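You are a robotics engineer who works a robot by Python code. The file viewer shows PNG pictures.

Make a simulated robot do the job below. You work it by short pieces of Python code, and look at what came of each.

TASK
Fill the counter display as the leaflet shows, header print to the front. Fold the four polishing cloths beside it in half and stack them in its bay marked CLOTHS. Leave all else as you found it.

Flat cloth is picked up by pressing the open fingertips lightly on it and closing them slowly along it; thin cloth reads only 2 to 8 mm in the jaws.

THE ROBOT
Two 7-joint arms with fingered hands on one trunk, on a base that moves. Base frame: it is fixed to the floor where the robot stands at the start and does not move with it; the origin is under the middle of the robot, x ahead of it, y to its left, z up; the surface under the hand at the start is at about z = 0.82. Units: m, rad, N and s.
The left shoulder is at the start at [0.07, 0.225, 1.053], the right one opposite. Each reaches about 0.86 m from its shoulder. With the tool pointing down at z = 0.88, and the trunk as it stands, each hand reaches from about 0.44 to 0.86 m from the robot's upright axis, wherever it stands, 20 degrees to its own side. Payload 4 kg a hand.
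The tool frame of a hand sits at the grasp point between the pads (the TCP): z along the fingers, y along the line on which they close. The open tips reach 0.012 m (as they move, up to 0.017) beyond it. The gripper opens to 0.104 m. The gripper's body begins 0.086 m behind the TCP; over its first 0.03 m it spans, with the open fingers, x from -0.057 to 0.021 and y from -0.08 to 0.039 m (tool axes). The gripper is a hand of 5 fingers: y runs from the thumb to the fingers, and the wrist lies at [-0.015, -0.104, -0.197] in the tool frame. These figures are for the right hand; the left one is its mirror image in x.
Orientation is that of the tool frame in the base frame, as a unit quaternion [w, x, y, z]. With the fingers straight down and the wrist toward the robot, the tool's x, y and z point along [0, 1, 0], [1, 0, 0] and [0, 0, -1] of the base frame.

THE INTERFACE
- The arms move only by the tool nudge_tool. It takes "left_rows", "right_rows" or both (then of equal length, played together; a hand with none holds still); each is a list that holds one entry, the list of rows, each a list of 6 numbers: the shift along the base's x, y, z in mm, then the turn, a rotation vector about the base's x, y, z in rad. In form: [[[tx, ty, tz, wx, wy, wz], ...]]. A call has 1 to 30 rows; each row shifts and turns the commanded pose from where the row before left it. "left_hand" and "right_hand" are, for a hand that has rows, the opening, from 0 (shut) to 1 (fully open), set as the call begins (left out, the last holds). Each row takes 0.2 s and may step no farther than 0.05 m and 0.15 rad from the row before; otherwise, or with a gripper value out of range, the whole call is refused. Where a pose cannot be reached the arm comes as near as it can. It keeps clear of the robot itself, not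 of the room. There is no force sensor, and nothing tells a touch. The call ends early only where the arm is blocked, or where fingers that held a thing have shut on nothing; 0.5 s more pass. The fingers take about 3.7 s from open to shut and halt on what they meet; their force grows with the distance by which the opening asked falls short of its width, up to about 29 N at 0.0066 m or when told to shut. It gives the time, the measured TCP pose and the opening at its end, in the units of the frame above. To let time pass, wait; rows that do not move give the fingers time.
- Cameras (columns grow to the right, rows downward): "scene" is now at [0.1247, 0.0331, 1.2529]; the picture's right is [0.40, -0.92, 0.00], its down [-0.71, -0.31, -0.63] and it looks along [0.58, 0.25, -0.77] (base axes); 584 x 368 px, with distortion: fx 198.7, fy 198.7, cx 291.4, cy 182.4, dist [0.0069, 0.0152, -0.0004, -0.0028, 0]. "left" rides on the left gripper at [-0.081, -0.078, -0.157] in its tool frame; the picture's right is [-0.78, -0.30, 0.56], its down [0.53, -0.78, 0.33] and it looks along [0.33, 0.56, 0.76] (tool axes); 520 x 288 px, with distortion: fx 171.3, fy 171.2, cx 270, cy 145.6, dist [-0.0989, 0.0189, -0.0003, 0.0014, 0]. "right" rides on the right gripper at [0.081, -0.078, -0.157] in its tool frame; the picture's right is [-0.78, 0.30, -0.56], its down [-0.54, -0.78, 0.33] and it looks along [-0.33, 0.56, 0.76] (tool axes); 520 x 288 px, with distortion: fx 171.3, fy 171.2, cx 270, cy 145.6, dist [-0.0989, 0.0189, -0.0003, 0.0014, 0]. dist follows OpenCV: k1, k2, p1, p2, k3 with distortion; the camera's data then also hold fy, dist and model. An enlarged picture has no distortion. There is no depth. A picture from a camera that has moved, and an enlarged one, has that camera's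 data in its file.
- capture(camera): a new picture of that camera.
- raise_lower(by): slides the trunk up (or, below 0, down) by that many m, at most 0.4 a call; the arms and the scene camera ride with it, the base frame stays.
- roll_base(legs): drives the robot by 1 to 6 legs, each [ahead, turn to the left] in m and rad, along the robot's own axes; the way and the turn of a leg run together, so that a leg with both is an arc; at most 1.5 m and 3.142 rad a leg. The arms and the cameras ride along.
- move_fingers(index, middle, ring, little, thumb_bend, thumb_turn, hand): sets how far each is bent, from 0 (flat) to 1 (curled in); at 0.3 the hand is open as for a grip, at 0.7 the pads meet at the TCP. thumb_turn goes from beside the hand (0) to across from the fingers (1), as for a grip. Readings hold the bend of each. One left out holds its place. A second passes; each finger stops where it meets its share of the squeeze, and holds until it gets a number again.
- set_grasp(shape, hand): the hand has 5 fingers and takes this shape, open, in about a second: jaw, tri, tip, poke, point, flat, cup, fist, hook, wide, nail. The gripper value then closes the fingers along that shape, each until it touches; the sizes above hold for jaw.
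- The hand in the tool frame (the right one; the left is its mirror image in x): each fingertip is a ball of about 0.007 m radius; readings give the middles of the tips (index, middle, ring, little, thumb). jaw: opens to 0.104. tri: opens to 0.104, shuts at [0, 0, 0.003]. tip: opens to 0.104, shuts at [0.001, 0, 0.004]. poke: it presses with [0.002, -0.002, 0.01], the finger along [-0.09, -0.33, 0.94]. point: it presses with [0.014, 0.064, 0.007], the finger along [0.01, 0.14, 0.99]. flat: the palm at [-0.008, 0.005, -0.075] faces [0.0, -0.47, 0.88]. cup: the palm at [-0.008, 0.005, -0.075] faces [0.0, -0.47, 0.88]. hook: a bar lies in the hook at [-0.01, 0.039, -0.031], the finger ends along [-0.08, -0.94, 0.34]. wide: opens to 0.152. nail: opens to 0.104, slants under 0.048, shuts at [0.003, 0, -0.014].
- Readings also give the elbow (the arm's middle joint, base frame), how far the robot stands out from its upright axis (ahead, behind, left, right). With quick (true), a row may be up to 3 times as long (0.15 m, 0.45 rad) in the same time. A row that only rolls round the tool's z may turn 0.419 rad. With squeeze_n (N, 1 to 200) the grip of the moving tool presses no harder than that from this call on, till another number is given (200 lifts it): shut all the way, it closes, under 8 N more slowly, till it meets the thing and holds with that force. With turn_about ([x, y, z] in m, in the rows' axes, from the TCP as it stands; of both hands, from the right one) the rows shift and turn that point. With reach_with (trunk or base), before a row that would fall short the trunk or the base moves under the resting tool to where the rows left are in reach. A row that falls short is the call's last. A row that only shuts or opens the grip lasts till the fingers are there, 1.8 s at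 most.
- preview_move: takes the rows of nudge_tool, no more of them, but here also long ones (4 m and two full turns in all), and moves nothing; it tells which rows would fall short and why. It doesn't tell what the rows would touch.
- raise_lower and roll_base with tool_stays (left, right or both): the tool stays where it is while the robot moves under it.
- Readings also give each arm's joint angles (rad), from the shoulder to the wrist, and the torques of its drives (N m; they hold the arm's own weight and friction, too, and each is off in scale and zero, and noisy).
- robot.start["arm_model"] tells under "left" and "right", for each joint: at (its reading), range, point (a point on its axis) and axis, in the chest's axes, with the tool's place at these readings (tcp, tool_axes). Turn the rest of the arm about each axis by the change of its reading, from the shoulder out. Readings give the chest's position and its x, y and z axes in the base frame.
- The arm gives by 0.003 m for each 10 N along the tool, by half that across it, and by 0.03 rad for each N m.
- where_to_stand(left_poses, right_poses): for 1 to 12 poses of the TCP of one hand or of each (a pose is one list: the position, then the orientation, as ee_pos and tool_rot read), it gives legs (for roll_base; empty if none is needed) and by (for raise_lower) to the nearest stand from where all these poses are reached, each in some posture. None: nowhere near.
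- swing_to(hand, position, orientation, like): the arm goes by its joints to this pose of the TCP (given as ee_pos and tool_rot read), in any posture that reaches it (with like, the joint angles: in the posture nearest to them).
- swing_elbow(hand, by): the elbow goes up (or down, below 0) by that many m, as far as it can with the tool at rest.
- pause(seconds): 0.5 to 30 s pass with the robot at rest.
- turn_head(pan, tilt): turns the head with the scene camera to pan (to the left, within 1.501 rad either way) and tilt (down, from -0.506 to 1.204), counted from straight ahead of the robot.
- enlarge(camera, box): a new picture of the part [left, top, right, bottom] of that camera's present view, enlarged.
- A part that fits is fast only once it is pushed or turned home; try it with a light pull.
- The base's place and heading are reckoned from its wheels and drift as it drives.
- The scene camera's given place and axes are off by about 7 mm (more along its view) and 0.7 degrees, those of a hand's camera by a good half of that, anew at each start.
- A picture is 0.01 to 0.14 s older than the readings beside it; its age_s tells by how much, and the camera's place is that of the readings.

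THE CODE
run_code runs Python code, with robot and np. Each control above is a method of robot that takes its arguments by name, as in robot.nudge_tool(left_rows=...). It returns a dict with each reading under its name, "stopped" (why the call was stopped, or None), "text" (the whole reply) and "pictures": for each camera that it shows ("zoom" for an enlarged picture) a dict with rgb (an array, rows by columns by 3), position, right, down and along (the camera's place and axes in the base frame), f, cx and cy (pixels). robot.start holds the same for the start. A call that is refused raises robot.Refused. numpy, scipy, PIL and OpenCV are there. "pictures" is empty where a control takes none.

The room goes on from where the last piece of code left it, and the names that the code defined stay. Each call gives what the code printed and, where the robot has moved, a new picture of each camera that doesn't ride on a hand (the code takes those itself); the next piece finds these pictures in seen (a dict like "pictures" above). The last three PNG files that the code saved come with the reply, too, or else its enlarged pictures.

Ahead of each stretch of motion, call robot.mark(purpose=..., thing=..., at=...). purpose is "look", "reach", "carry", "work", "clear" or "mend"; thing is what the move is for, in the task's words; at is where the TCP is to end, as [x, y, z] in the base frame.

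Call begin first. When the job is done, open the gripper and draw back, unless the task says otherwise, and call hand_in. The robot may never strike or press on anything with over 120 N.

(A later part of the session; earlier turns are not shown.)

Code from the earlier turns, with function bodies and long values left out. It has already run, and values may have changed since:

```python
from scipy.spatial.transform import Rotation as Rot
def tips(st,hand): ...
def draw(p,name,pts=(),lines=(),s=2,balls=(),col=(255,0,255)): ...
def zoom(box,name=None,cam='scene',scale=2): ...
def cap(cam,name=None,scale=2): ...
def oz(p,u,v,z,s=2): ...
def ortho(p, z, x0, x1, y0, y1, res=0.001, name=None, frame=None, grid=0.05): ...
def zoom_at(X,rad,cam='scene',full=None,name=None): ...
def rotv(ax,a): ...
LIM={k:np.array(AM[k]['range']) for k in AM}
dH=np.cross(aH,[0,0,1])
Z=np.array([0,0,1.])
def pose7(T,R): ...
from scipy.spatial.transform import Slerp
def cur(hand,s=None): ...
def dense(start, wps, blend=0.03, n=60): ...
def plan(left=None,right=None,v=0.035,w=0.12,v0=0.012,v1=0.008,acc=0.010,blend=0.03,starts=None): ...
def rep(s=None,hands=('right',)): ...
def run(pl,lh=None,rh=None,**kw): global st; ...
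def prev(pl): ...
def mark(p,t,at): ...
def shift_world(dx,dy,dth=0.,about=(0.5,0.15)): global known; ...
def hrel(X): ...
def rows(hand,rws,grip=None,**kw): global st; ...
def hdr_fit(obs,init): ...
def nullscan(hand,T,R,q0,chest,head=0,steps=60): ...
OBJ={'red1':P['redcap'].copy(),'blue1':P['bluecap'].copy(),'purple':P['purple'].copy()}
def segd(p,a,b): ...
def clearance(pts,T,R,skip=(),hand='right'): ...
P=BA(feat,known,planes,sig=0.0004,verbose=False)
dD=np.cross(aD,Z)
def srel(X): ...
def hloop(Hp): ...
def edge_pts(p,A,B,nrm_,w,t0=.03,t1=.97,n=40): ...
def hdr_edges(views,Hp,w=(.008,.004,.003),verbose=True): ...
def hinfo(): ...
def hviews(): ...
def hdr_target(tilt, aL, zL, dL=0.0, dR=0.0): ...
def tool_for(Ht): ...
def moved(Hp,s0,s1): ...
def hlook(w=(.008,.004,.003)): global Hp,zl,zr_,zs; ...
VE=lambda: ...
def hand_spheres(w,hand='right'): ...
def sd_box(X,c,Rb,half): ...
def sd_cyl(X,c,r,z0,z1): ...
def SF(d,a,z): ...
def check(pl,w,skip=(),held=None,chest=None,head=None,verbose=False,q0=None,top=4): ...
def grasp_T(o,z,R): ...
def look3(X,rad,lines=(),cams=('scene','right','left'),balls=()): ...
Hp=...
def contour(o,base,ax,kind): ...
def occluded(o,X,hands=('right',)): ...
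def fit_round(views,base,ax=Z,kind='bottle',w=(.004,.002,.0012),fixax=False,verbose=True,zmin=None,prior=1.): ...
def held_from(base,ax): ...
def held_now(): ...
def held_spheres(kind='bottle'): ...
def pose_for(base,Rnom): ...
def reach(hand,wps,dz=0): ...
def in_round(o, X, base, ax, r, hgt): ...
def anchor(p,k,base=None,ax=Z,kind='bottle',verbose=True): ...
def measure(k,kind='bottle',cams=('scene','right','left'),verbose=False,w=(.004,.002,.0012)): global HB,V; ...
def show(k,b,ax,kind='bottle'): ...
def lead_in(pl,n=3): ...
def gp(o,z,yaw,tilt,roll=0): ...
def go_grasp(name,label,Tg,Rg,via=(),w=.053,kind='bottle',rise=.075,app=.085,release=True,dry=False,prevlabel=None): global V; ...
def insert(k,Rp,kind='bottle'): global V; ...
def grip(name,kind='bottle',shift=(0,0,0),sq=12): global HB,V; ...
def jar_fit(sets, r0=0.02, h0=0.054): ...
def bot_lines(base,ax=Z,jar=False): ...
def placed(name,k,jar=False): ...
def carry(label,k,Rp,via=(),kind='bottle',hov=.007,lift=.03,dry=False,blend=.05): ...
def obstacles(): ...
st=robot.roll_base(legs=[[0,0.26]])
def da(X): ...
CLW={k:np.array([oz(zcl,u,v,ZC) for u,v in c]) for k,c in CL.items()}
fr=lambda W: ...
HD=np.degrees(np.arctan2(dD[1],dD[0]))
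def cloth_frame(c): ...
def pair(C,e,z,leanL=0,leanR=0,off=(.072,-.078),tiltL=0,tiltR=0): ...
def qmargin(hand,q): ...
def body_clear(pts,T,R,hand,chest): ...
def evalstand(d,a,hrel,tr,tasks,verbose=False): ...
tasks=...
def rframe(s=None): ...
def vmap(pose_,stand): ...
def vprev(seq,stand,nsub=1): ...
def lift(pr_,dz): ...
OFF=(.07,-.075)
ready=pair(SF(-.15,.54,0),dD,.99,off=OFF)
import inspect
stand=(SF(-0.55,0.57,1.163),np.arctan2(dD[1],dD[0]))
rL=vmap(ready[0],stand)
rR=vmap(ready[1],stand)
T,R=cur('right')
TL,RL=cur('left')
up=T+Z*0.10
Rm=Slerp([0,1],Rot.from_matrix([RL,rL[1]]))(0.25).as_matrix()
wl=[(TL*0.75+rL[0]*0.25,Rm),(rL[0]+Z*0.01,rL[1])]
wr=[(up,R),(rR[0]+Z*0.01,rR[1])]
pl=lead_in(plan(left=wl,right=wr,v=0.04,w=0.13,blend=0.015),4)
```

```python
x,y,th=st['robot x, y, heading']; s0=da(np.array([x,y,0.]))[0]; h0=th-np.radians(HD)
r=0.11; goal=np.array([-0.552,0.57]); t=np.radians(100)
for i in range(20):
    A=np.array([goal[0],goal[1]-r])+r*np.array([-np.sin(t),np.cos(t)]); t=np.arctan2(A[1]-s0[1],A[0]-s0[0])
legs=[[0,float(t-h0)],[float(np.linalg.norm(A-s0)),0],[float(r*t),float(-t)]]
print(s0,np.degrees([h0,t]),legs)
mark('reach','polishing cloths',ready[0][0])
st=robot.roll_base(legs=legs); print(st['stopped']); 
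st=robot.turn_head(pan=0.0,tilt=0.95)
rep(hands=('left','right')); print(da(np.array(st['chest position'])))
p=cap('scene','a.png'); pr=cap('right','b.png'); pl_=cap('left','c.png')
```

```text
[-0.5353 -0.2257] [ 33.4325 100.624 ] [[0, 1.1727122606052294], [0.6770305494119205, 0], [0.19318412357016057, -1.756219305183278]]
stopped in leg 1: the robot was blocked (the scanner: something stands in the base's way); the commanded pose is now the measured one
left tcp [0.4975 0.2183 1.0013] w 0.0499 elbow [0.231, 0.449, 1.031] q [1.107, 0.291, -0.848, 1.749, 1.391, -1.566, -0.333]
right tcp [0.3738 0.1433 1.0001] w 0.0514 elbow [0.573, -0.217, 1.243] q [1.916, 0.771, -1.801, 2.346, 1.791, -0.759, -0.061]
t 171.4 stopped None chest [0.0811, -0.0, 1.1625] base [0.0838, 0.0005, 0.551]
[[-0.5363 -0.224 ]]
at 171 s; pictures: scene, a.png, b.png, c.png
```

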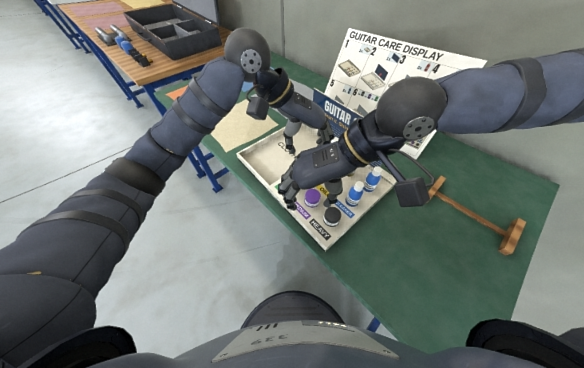

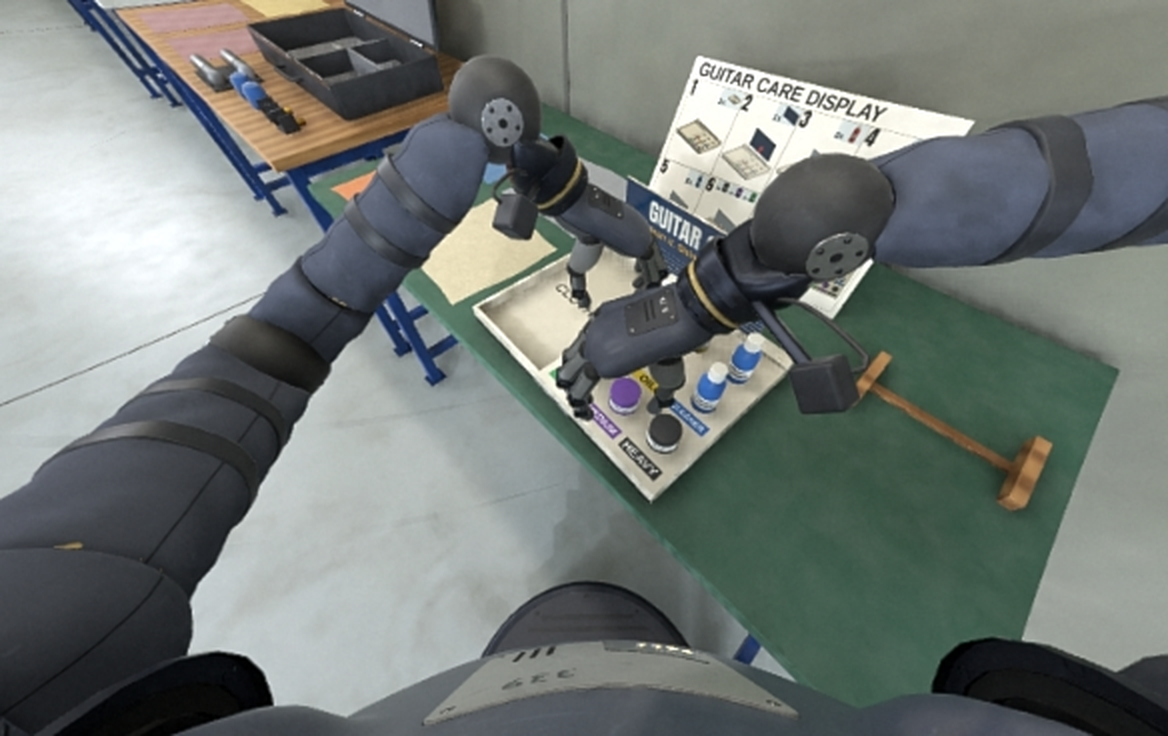

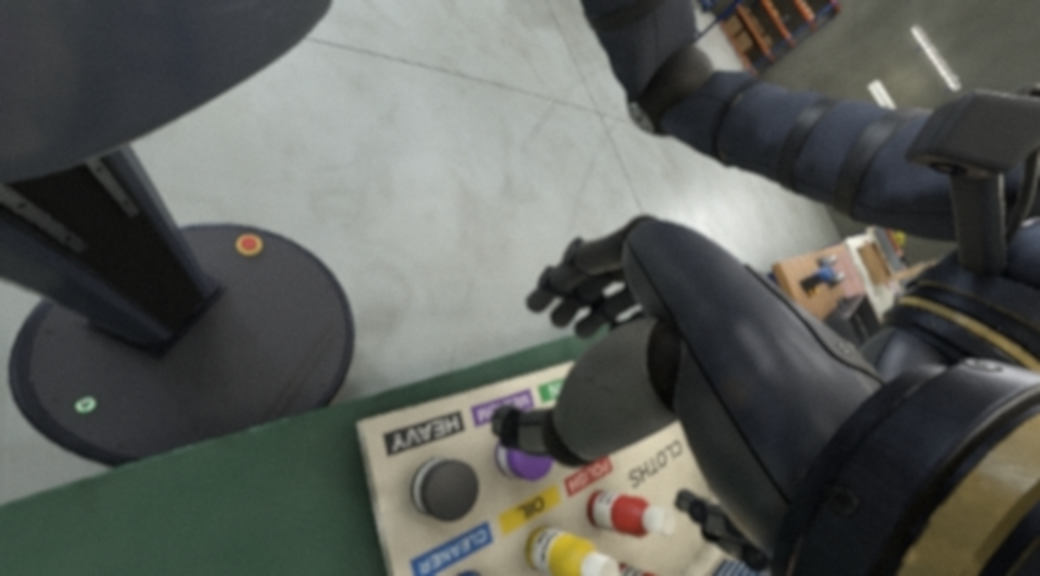

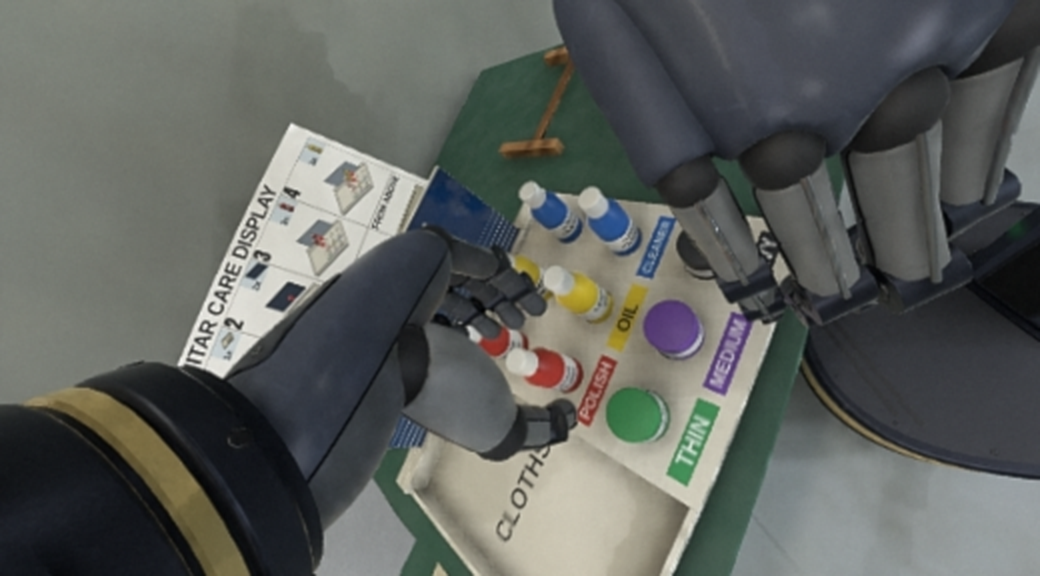

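```python
print(st['text'][:1500])
z1=zoom([300,260,470,368],'a.png')
z2=zoom([0,90,200,250],'b.png','right')
z3=zoom([160,130,260,210],'c.png')
for zz in (0,0.1,0.2,0.25): print(zz,oz(p,590,583,zz),oz(p,742,660,zz))
```

```text
time_s: 171.4
left_ee_pos: [0.4975, 0.2183, 1.0013]
left_tool_rot: [-0.002, 0.962, 0.272, 0.001]
left_grip_width: 0.0499
left_shape: jaw
left_bend: [0.51, 0.51, 0.5, 0.51, 0.5, 1.0]
left_fingertips: [[-0.0057, 0.0328, 0.0043], [0.0114, 0.0323, 0.0043], [0.027, 0.0326, -0.0003], [0.0419, 0.0351, -0.0114], [0.0003, -0.0332, 0.0024]]
left_joint angles: [1.107, 0.291, -0.848, 1.749, 1.391, -1.566, -0.333]
left_joint torques: [11.24, 0.02, 5.76, 2.75, 0.24, 1.18, 0.12]
left_elbow: [0.231, 0.449, 1.031]
right_ee_pos: [0.3738, 0.1433, 1.0001]
right_tool_rot: [0.001, -0.271, 0.962, 0.003]
right_grip_width: 0.0514
right_shape: jaw
right_bend: [0.5, 0.5, 0.5, 0.5, 0.51, 1.0]
right_fingertips: [[0.0063, 0.0332, 0.0036], [-0.011, 0.0333, 0.0041], [-0.0265, 0.0332, 0.0011], [-0.0417, 0.0359, -0.0121], [0.0005, -0.0336, 0.0035]]
right_joint angles: [1.916, 0.771, -1.801, 2.346, 1.791, -0.759, -0.061]
right_joint torques: [9.55, -1.27, 5.95, 0.21, -0.12, 0.96, -0.24]
right_elbow: [0.573, -0.217, 1.243]
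trunk travel left (down, up): [-0.658, 0.282]
robot x, y, heading: [0.0838, 0.0005, 0.551]
stands out: [0.53, 0.27, 0.38, 0.51]
chest position: [0.0811, -0.0, 1.1625]
chest axes: [[0.8538, 0.5205, -0.0002], [-0.5205, 0.8538, 0.0001], [0.0002, 0.0, 1.0]]
head pan, tilt: [0.0, 0.949]
0 [0.3359 0.141  0.    ] [ 0.3886 -0.3031  0.    ]
0.1 [0.3249 0.1362 0.1   ] [ 0.3737 -0.2749  0.1   ]
0.2 [0.3139 0.1313 0.2   ] [ 0.3587 -0.2467  0.2   ]
0.25 [0.3084 0.1289 0.25  ] [ 0.3512 -0.2326  0.25  ]
at 171 s; pictures: a.png, b.png, c.png
```

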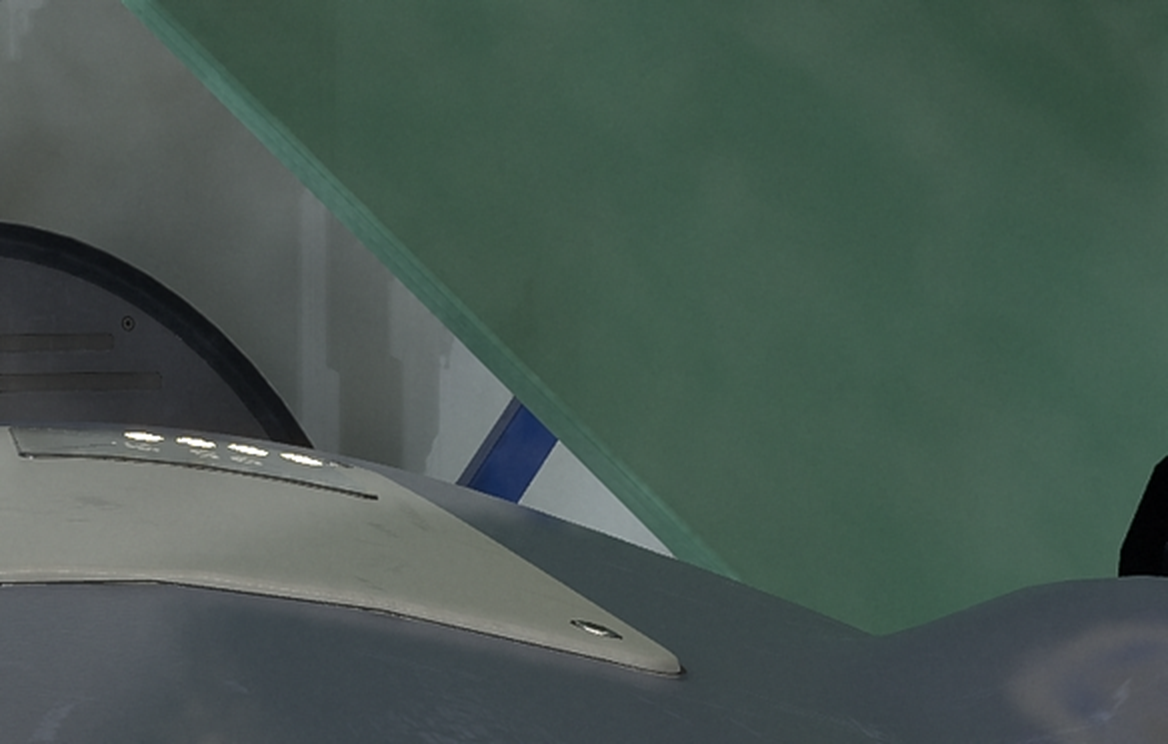

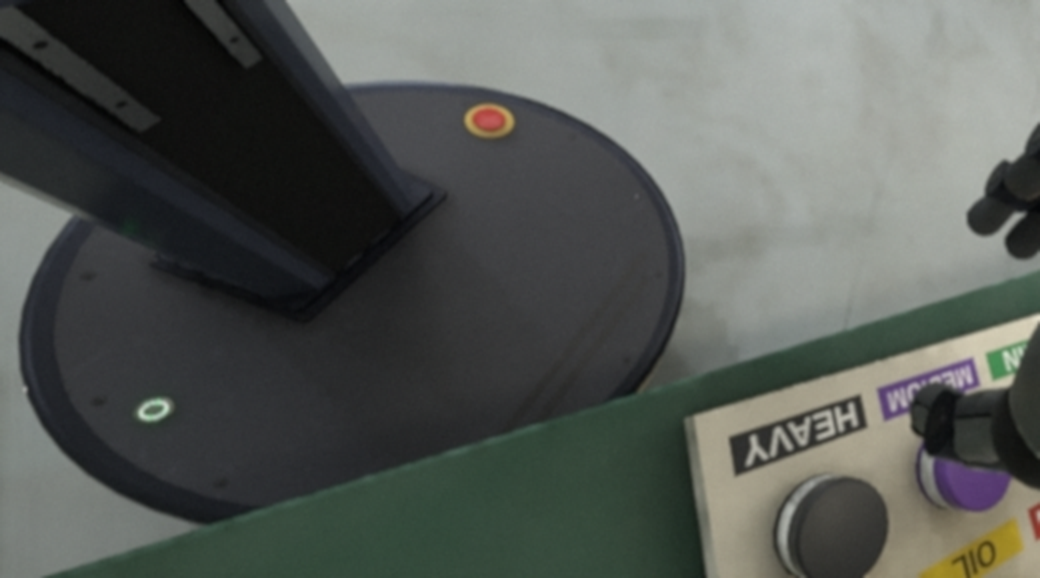

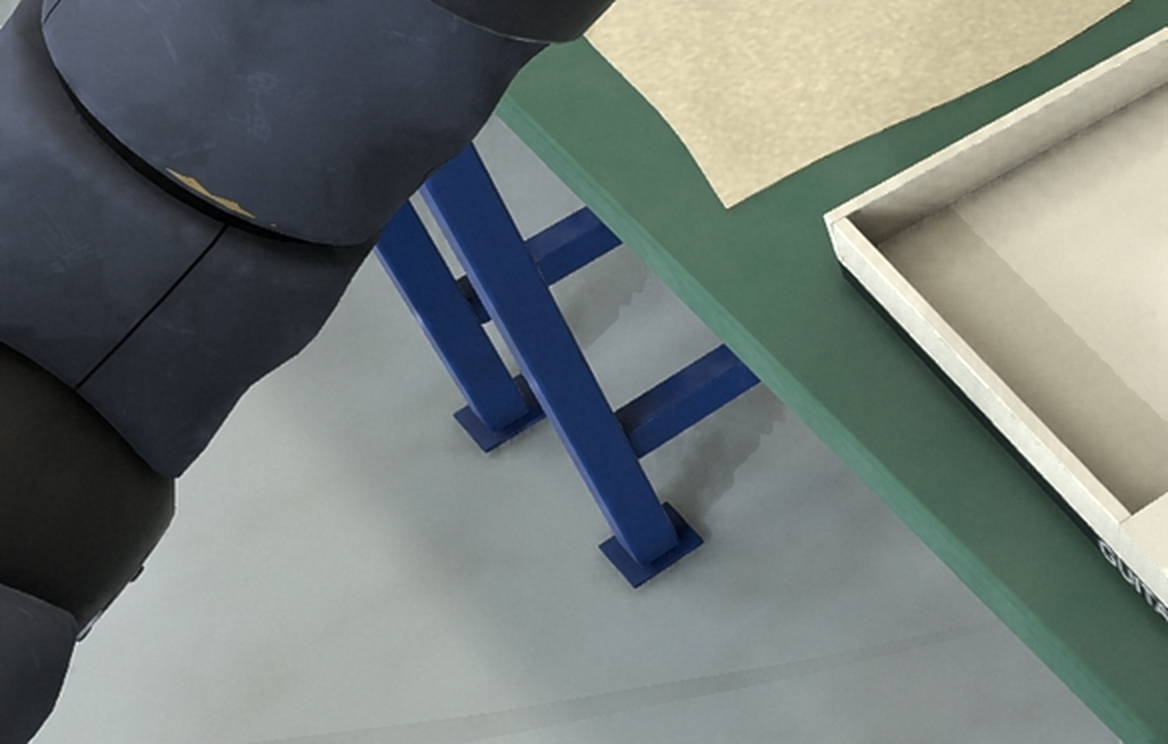

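```python
ch,th=rframe(); s0=da(ch)[0]; h0=th-np.radians(HD)
back=0.11; s1=s0-back*np.array([np.cos(h0),np.sin(h0)])
r1=0.10; r=0.11; goal=np.array([-0.552,0.57]); t=np.radians(95)
for i in range(30):
    B=s1+r1*np.array([np.sin(t)-np.sin(h0),np.cos(h0)-np.cos(t)])
    A=np.array([goal[0],goal[1]-r])+r*np.array([-np.sin(t),np.cos(t)]); t=np.arctan2(A[1]-B[1],A[0]-B[0])
legs=[[-back,0],[float(r1*(t-h0)),float(t-h0)],[float(np.linalg.norm(A-B)),0],[float(r*t),float(-t)]]
print(s0,s1,B,A,np.degrees([h0,t]),legs)
mark('reach','polishing cloths',ready[0][0])
st=robot.roll_base(legs=legs); print(st['stopped']); 
rep(hands=('left','right')); print(da(np.array(st['chest position'])))
p=cap('scene','a.png'); pr=cap('right','b.png'); pl_=cap('left','c.png')
```

```text
[-0.5363 -0.224 ] [-0.6065 -0.3087] [-0.5841 -0.2337] [-0.6613  0.4476] [50.3616 96.4639] [[-0.11, 0], [0.08046369468272518, 0.8046369468272517], [0.6856716544945278, 0], [0.1851973764381552, -1.6836125130741382]]
None
left tcp [0.7515 0.5556 1.0022] w 0.0499 elbow [0.771, 0.907, 1.031] q [1.108, 0.291, -0.848, 1.749, 1.391, -1.566, -0.333]
right tcp [0.6159 0.6071 1.0006] w 0.0514 elbow [0.455, 0.228, 1.243] q [1.915, 0.771, -1.801, 2.347, 1.791, -0.761, -0.059]
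t 182.2 stopped None chest [0.3234, 0.7499, 1.1625] base [0.3236, 0.7514, -0.357]
[[-0.5513  0.5639]]
at 182 s; pictures: scene, a.png, b.png, c.png
```

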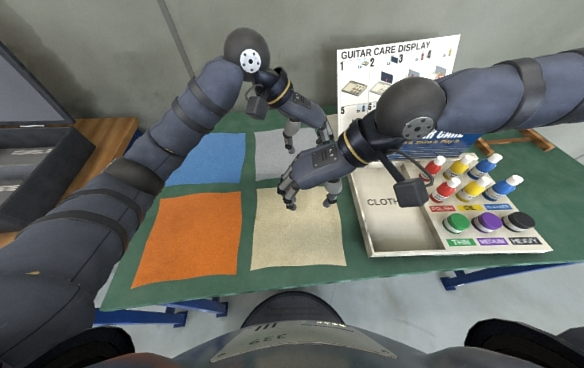

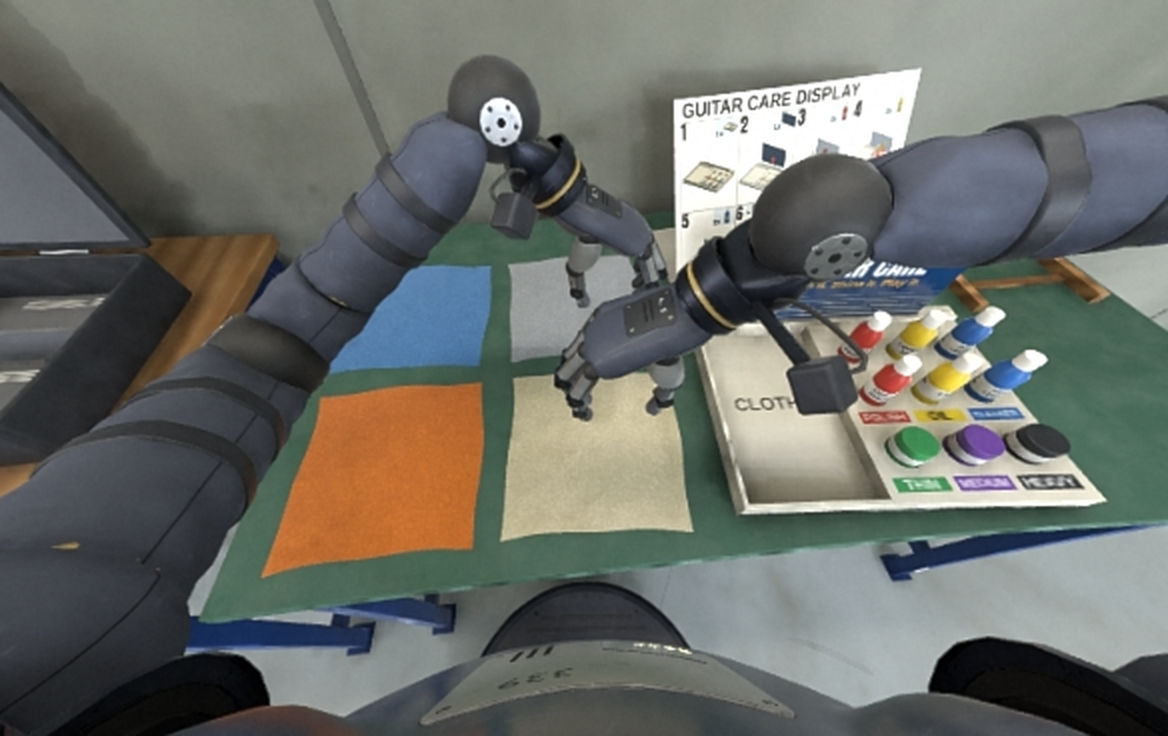

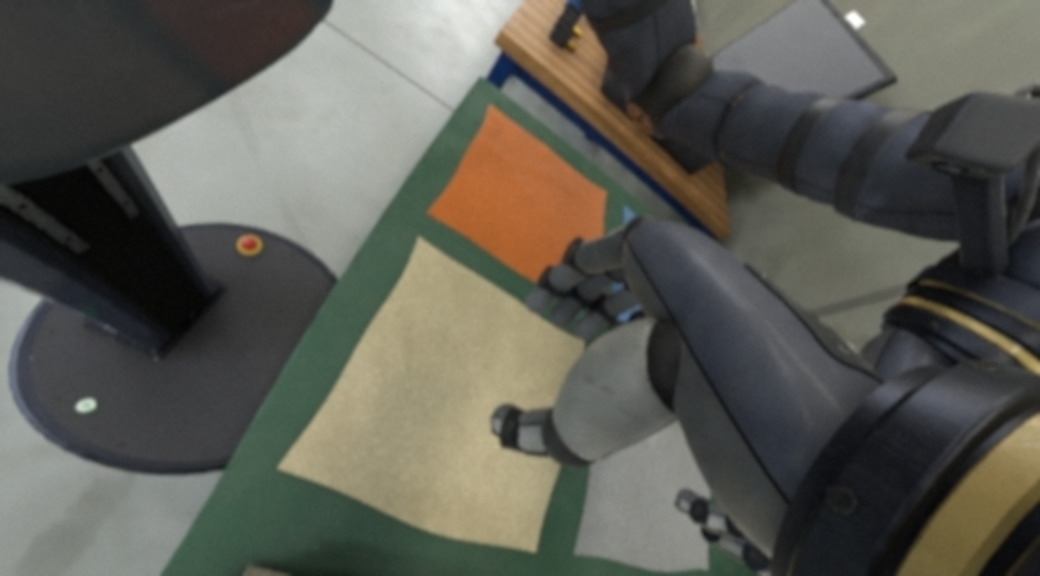

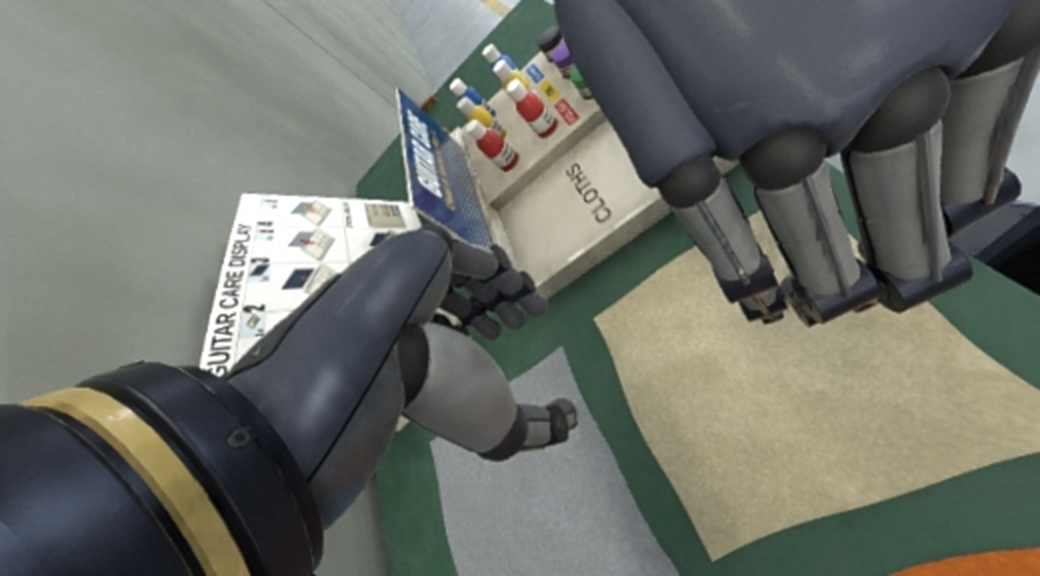

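```python
print({k:np.round(v,4).tolist() for k,v in P.items()})
print(OBJ)
S0=cap('scene'); R0=pr; L0=pl_
za=zoom([340,140,570,280]); draw(za,'a.png',pts=list(P.values()))
zb=zoom([120,170,360,310]); draw(zb,'b.png',pts=np.concatenate(list(CLW.values())))
zc=zoom([150,110,350,210]); draw(zc,'c.png',pts=np.concatenate(list(CLW.values())))
```

```text
{'pol_b': [0.6386, 0.1894, 0.8535], 'oil_b': [0.6141, 0.1186, 0.8536], 'cle_b': [0.5896, 0.0479, 0.8537], 'pol_f': [0.5677, 0.2138, 0.8536], 'oil_f': [0.5433, 0.1431, 0.8537], 'cle_f': [0.5191, 0.0723, 0.8536], 'thin': [0.4875, 0.2415, 0.8537], 'med': [0.4632, 0.1707, 0.8536], 'slotL': [0.7595, 0.3231, 0.8612], 'slotR': [0.6611, 0.0373, 0.861], 'backR': [0.6548, -0.0222, 0.8612], 'hdrFL': [0.6343, -0.0592, 0.8433], 'hdrBL': [0.7955, -0.1049, 0.8433], 'hdrFR': [0.553, -0.3466, 0.8432], 'leafBR': [0.8124, -0.0627, 0.8248], 'leafBL': [0.8733, 0.3526, 0.8247], 'redcap': [0.7252, -0.0037, 0.926], 'bluecap': [0.5317, -0.2783, 0.9259], 'purple': [0.5623, -0.0327, 0.8775], 'polishTL': [0.5534, 0.2532, 0.8536], 'polishTR': [0.5322, 0.1915, 0.8538], 'polishBR': [0.5162, 0.1966, 0.8536], 'thinBL': [0.4494, 0.2894, 0.8536], 'medBR': [0.4037, 0.1563, 0.8537], 'deckBL': [0.7085, 0.2124, 0.8534], 'heavy': [0.4387, 0.1001, 0.8536], 'hdrBR': [0.7147, -0.3931, 0.8431], 'tabBR': [0.9186, -0.4514, 0.8187]}
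{'red1': array([0.6386, 0.1894, 0.9365]), 'red2': array([0.5677, 0.2138, 0.9365]), 'yel2': array([0.6141, 0.1186, 0.9365]), 'yel1': array([0.5433, 0.1431, 0.9365]), 'blue1': array([0.5896, 0.0479, 0.9365]), 'blue2': array([0.5191, 0.0723, 0.9365]), 'purple': array([0.4632, 0.1707, 0.8855]), 'green': array([0.4875, 0.2415, 0.8855]), 'black': array([0.4387, 0.1001, 0.8855])}
at 182 s; pictures: a.png, b.png, c.png
```

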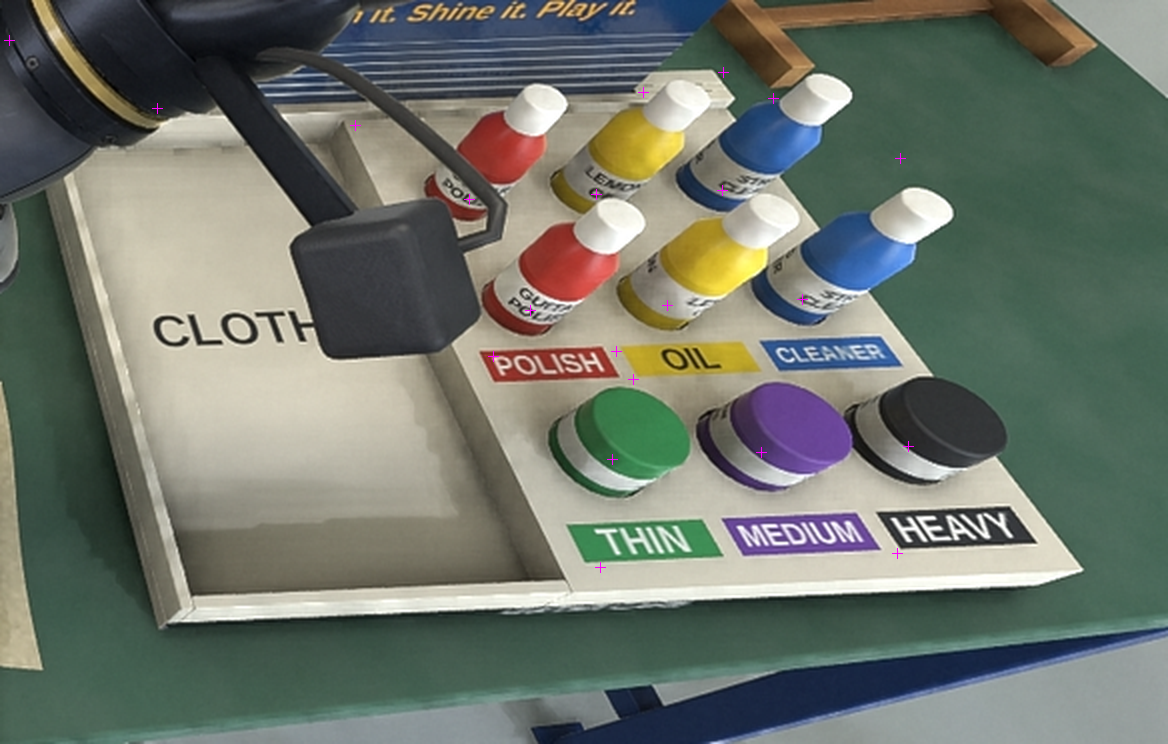

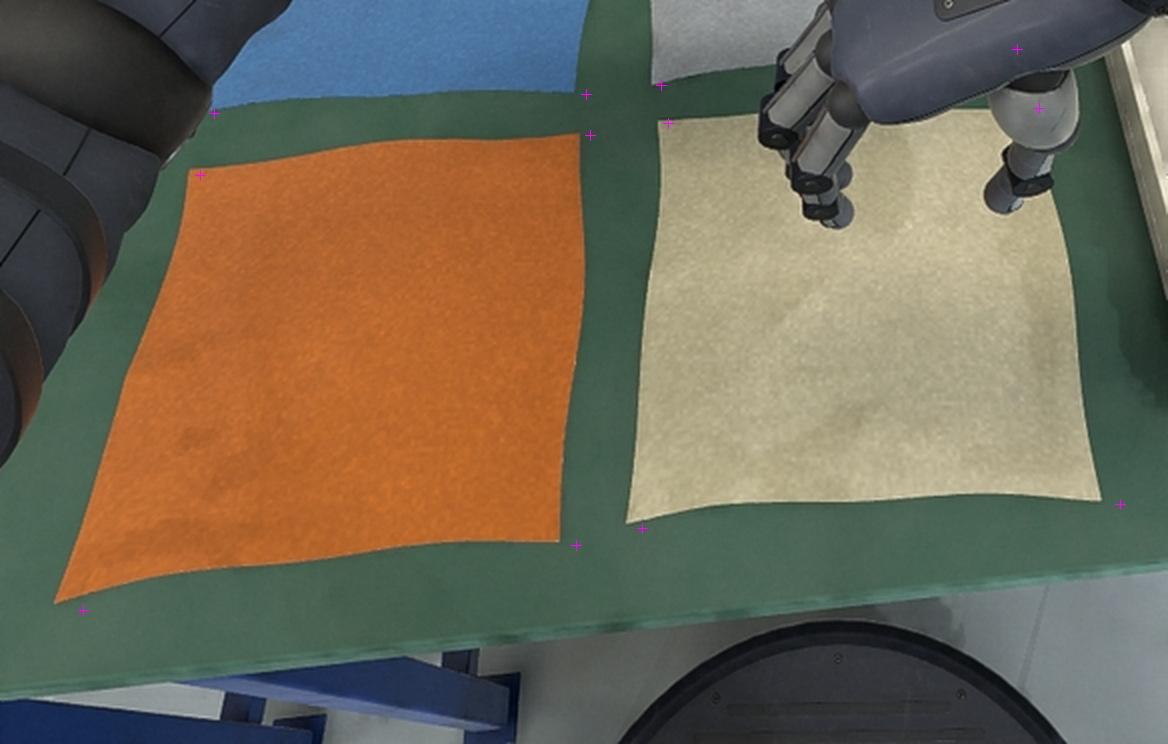

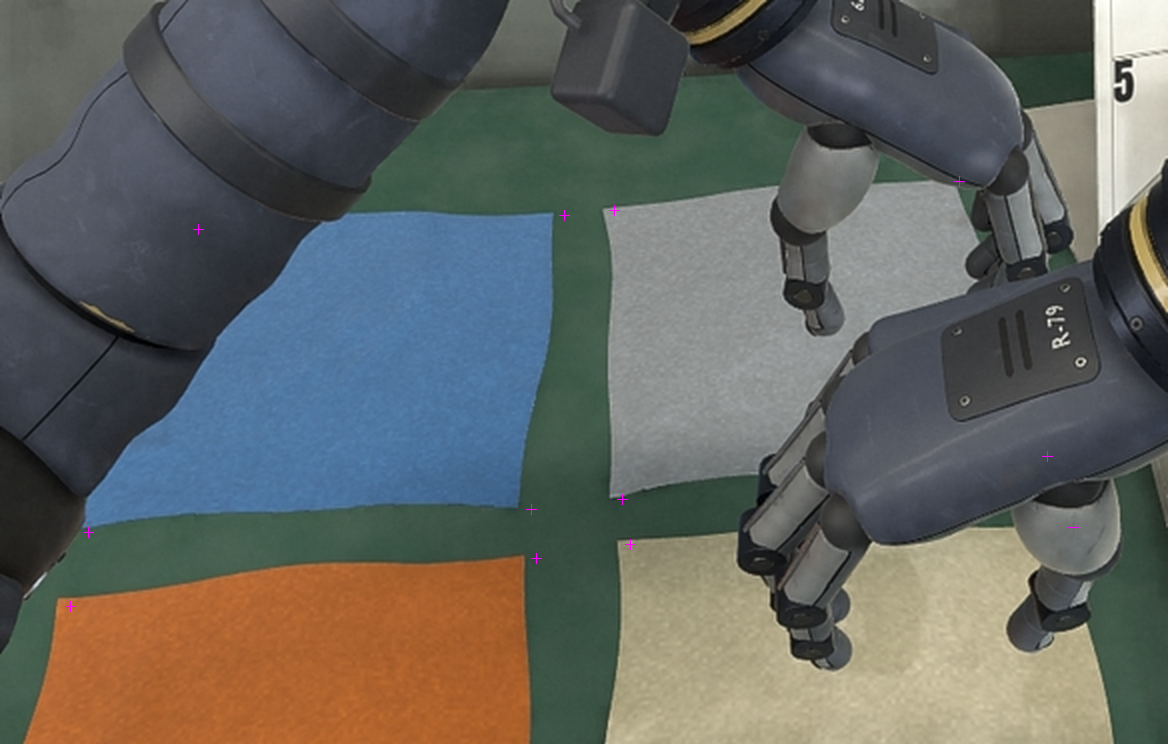

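```python
obs=[(za,580,563,P['thinBL']),(za,880,548,P['medBR']),(za,476,352,P['polishTL']),(za,604,347,P['polishTR']),(za,619,375,P['polishBR']),(za,716,70,P['backR']),(za,343,121,P['deckBL']),
(zb,626,523,CLW['cream'][0]),(zb,1102,500,CLW['cream'][1]),(zb,657,120,CLW['cream'][3]),(zb,560,541,CLW['orange'][1]),(zb,579,133,CLW['orange'][2]),(zb,574,92,CLW['blue'][1]),(zb,652,84,CLW['grey'][0]),(zc,553,213,CLW['blue'][2]),(zc,603,208,CLW['grey'][3])]
A=np.array([o[3] for o in obs]); B=np.array([oz(o[0],o[1],o[2],o[3][2]) for o in obs])
def fit2(A,B):
    a=A[:,:2]-A[:,:2].mean(0); b=B[:,:2]-B[:,:2].mean(0); th=np.arctan2((a[:,0]*b[:,1]-a[:,1]*b[:,0]).sum(),(a*b).sum()); return th,A[:,:2].mean(0),B[:,:2].mean(0)-A[:,:2].mean(0)
th,c,t=fit2(A,B); f=lambda X:(np.array(X,float)-np.r_[c,0])@rotv(Z,th).T+np.r_[c+t,0]
print(np.degrees(th),c,t); print(np.round((B-f(A))*1000,1)[:,:2].tolist()); print(A[:,2])
print(Hp,dH)
```

```text
-0.011684340480080045 [0.6843 0.4653] [0.0049 0.0059]
[[0.1, 1.4], [-0.1, -1.0], [0.5, 0.8], [-0.7, -1.9], [0.0, -1.3], [-1.2, -3.3], [0.8, -1.0], [0.6, 1.2], [0.4, 1.5], [0.8, 0.4], [0.0, 1.1], [-0.5, 0.3], [0.0, 1.0], [-1.2, -0.3], [-0.0, 0.8], [0.5, 0.2]]
[0.8536 0.8537 0.8536 0.8538 0.8536 0.8612 0.8534 0.822  0.822  0.822  0.822  0.822  0.822  0.822  0.822  0.822 ]
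(array([0.6598, 0.0399, 0.833 ]), array([[ 0.3263, -0.0326,  0.9447],
       [ 0.9453,  0.0125, -0.3261],
       [-0.0012,  0.9994,  0.0349]])) [ 0.9628 -0.2704  0.    ]
at 182 s; pictures: none, as the robot has not moved
```

```python
sh=np.r_[t,0]
shift_world(t[0],t[1])
for k in OBJ: OBJ[k]=OBJ[k]+sh
for k in CLW: CLW[k]=CLW[k]+sh
Hp=(Hp[0]+sh,Hp[1])
CLW['cream'][0]=oz(zb,626,523,.822);CLW['cream'][1]=oz(zb,1102,500,.822);CLW['cream'][3]=oz(zb,657,120,.822)
CLW['orange']=np.array([oz(zb,54,603,.822),oz(zb,560,541,.822),oz(zb,579,133,.822),oz(zb,189,170,.822)])
for k,c in CLW.items():
    C,e=cloth_frame(c); print(k,np.round(da(c),4).tolist(),da(C),np.degrees(np.arctan2(e[1],e[0])),np.round(np.linalg.norm(c-np.roll(c,1,0),axis=1),4))
zb2=zoom([120,110,380,300])
ortho(zb2,.822,-.38,.25,.33,1.0,res=.0007,name='a.png',frame=fr)
ortho(R0,.822,-.38,.0,.33,.73,res=.0005,name='b.png',frame=fr)
ortho(L0,.822,-.38,.0,.33,.73,res=.0005,name='c.png',frame=fr)
```

```text
cream [[-0.3111, 0.6586], [-0.3108, 0.4202], [-0.0699, 0.4188], [-0.0702, 0.6572]] [[-0.1905  0.5387]] -19.32744543245398 [0.2409 0.2384 0.2409 0.2384]
grey [[-0.0406, 0.6629], [-0.0214, 0.4254], [0.2172, 0.4482], [0.1973, 0.6814]] [[0.0881 0.5545]] -14.034143295556499 [0.2386 0.2383 0.2396 0.2341]
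blue [[-0.0496, 0.9488], [-0.0456, 0.7117], [0.1946, 0.714], [0.1913, 0.9532]] [[0.0727 0.8319]] -18.199433435264396 [0.2409 0.2371 0.2401 0.2393]
orange [[-0.3348, 0.928], [-0.318, 0.6904], [-0.078, 0.706], [-0.0946, 0.944]] [[-0.2063  0.8171]] -15.227304724407572 [0.2407 0.2381 0.2405 0.2385]
at 182 s; pictures: a.png, b.png, c.png
```

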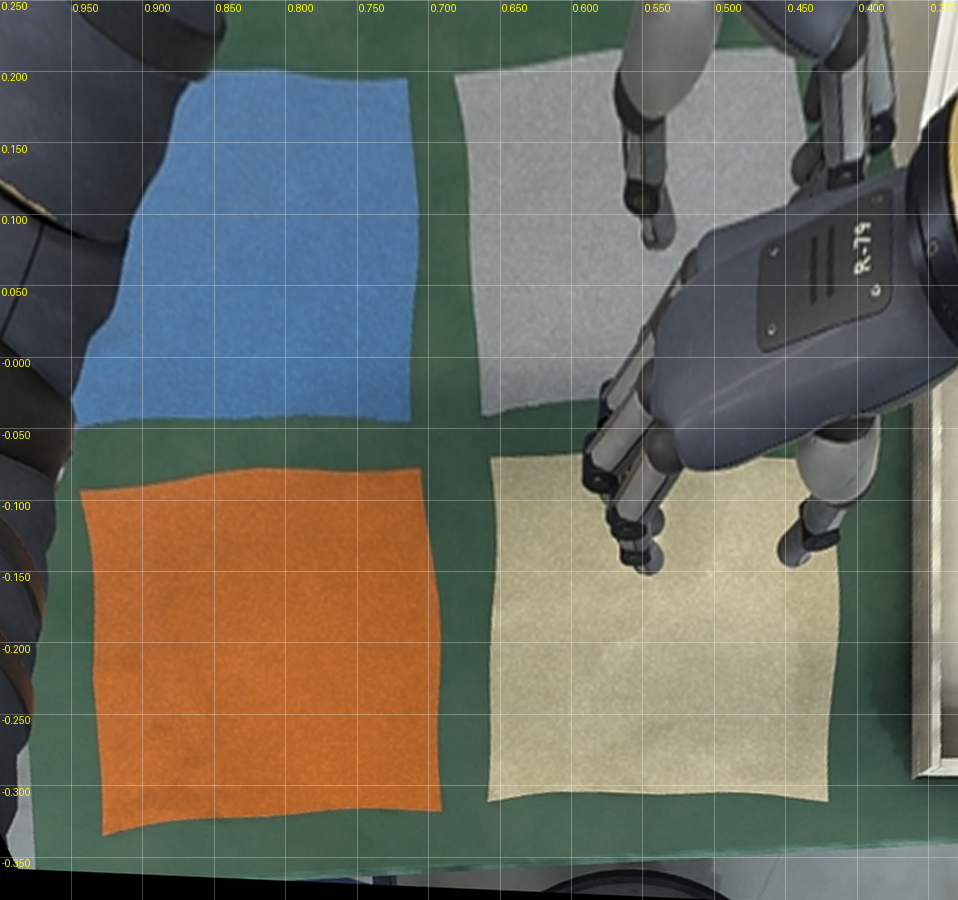

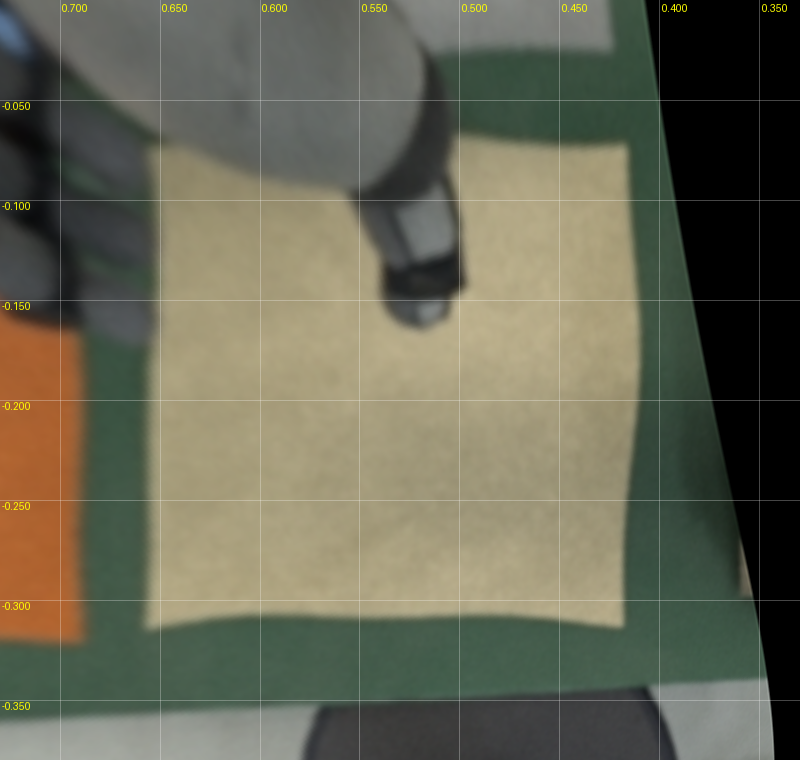

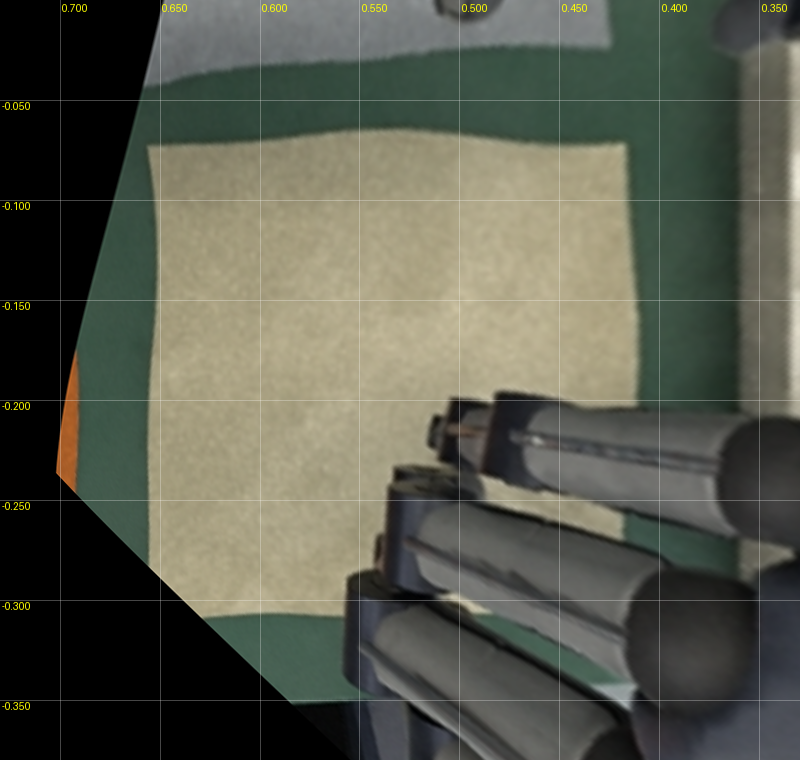

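```python
Cc=SF(-0.192,0.536,0.822); ec=dD.copy()
pp=pair(Cc,ec,0.8318,off=OFF,tiltL=1.2,tiltR=0.6)
pl=plan(left=[lift(pp,0.035)[0],pp[0]],right=[lift(pp,0.035)[1],pp[1]],v=0.035,v1=0.002,acc=0.006,blend=0.02)
check(pl,0.05); prev(pl); print(np.round(pl['left']['rows'][:,2],1))
tq0={k:np.array(st[k+'_joint torques']) for k in('left','right')}; print(LIM)
```

```text
left n 9 ik err 0.0001 q end [ 0.73  0.45 -0.96  1.85  1.19 -1.29 -0.48] elbow [0.71 0.98 0.94]
right n 9 ik err 0.0002 q end [ 1.51  0.64 -2.05  2.32  0.98 -0.6   0.28] elbow [0.5  0.25 1.14]
[(0.12, 'r', 'wallL', 9, 72), (0.123, 'l', 'wallL', 9, 20), (0.123, 'r', 'wallF', 9, 72), (0.147, 'l', 'rail', 9, 32)]
arm-arm [0.058 0.   ]
every row is in reach
left fingertips at the last pose, as now bent (base frame): [[0.709, 0.561, 0.828], [0.725, 0.555, 0.828], [0.74, 0.549, 0.832], [0.754, 0.543, 0.844], [0.736, 0.621, 0.828]]
right fingertips at the last pose, as now bent (base frame): [[0.593, 0.67, 0.828], [0.609, 0.664, 0.828], [0.625, 0.659, 0.831], [0.64, 0.657, 0.844], [0.577, 0.604, 0.828]]
[-14.1 -19.7 -25.4 -30.2 -27.  -21.8 -16.6 -10.8  -4.9]
{'left': array([[-1.1519,  2.9671],
       [-0.4014,  2.5656],
       [-2.5656,  2.5656],
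       [ 0.0349,  2.5133],
       [-2.8623,  2.8623],
       [-2.0071,  2.0071],
       [-3.002 ,  3.002 ]]), 'right': array([[-1.1519,  2.9671],
       [-0.4014,  2.5656],
       [-2.5656,  2.5656],
       [ 0.0349,  2.5133],
       [-2.8623,  2.8623],
       [-2.0071,  2.0071],
       [-3.002 ,  3.002 ]])}
at 182 s; pictures: scene
```

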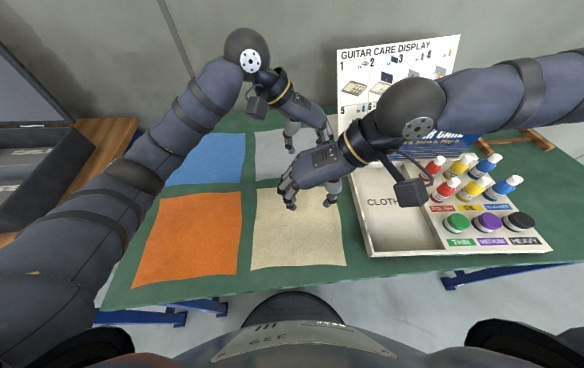

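```python
def append_rows(pl,rws):
    for x in pl.values():
        for r in rws:
            r=np.array(r,float); x['rows']=np.r_[x['rows'],r[None]]; x['T']=np.r_[x['T'],(x['T'][-1]+r[:3]/1000)[None]]; x['R']=np.r_[x['R'],x['R'][-1:]]
    return pl
pl=plan(left=[lift(pp,0.035)[0],lift(pp,0.004)[0]],right=[lift(pp,0.035)[1],lift(pp,0.004)[1]],v=0.035,v1=0.003,acc=0.006,blend=0.02)
append_rows(pl,[[0,0,-2.5,0,0,0],[0,0,-1.5,0,0,0]])
mark('reach','cream polishing cloth',pp[1][0])
run(pl)
rep(hands=('left','right'))
for k in('left','right'): print(k,np.round(tips(st,k)[:,2],4),st[k+'_joint torques'],st[k+'_bend'])
TLc,TRc=cur('left')[0],cur('right')[0]
z1=zoom_at(np.array([TLc,TRc]),0.07,'scene',name='a.png')
z2=zoom_at(TRc,0.055,'right',name='b.png'); z3=zoom_at(TLc,0.055,'left',name='c.png')
```

```text
left rows 11 err mm [ 0.3 -0.3  0.4] deg [ 0.02 -0.09 -0.12]
right rows 11 err mm [-0.1 -0.5  0.7] deg [ 0.07 -0.14 -0.23]
left tcp [0.7254 0.5894 0.8322] w 0.0499 elbow [0.713, 0.98, 0.946] q [0.735, 0.449, -0.958, 1.85, 1.185, -1.285, -0.487]
right tcp [0.5879 0.6364 0.8325] w 0.0514 elbow [0.499, 0.245, 1.131] q [1.484, 0.646, -2.028, 2.325, 0.979, -0.616, 0.274]
t 184.9 stopped None chest [0.3235, 0.7495, 1.1641] base [0.3235, 0.7514, -0.357]
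left [0.8286 0.8286 0.8332 0.8444 0.8291] [9.04, 0.52, 4.91, 3.7, 0.26, 0.91, 0.15] [0.51, 0.51, 0.5, 0.51, 0.5, 1.0]
right [0.8293 0.8288 0.8319 0.8451 0.8286] [9.83, -0.44, 4.85, 3.8, -0.19, 0.71, -0.27] [0.5, 0.5, 0.5, 0.5, 0.51, 1.0]
at 185 s; pictures: scene, a.png, b.png, c.png
```

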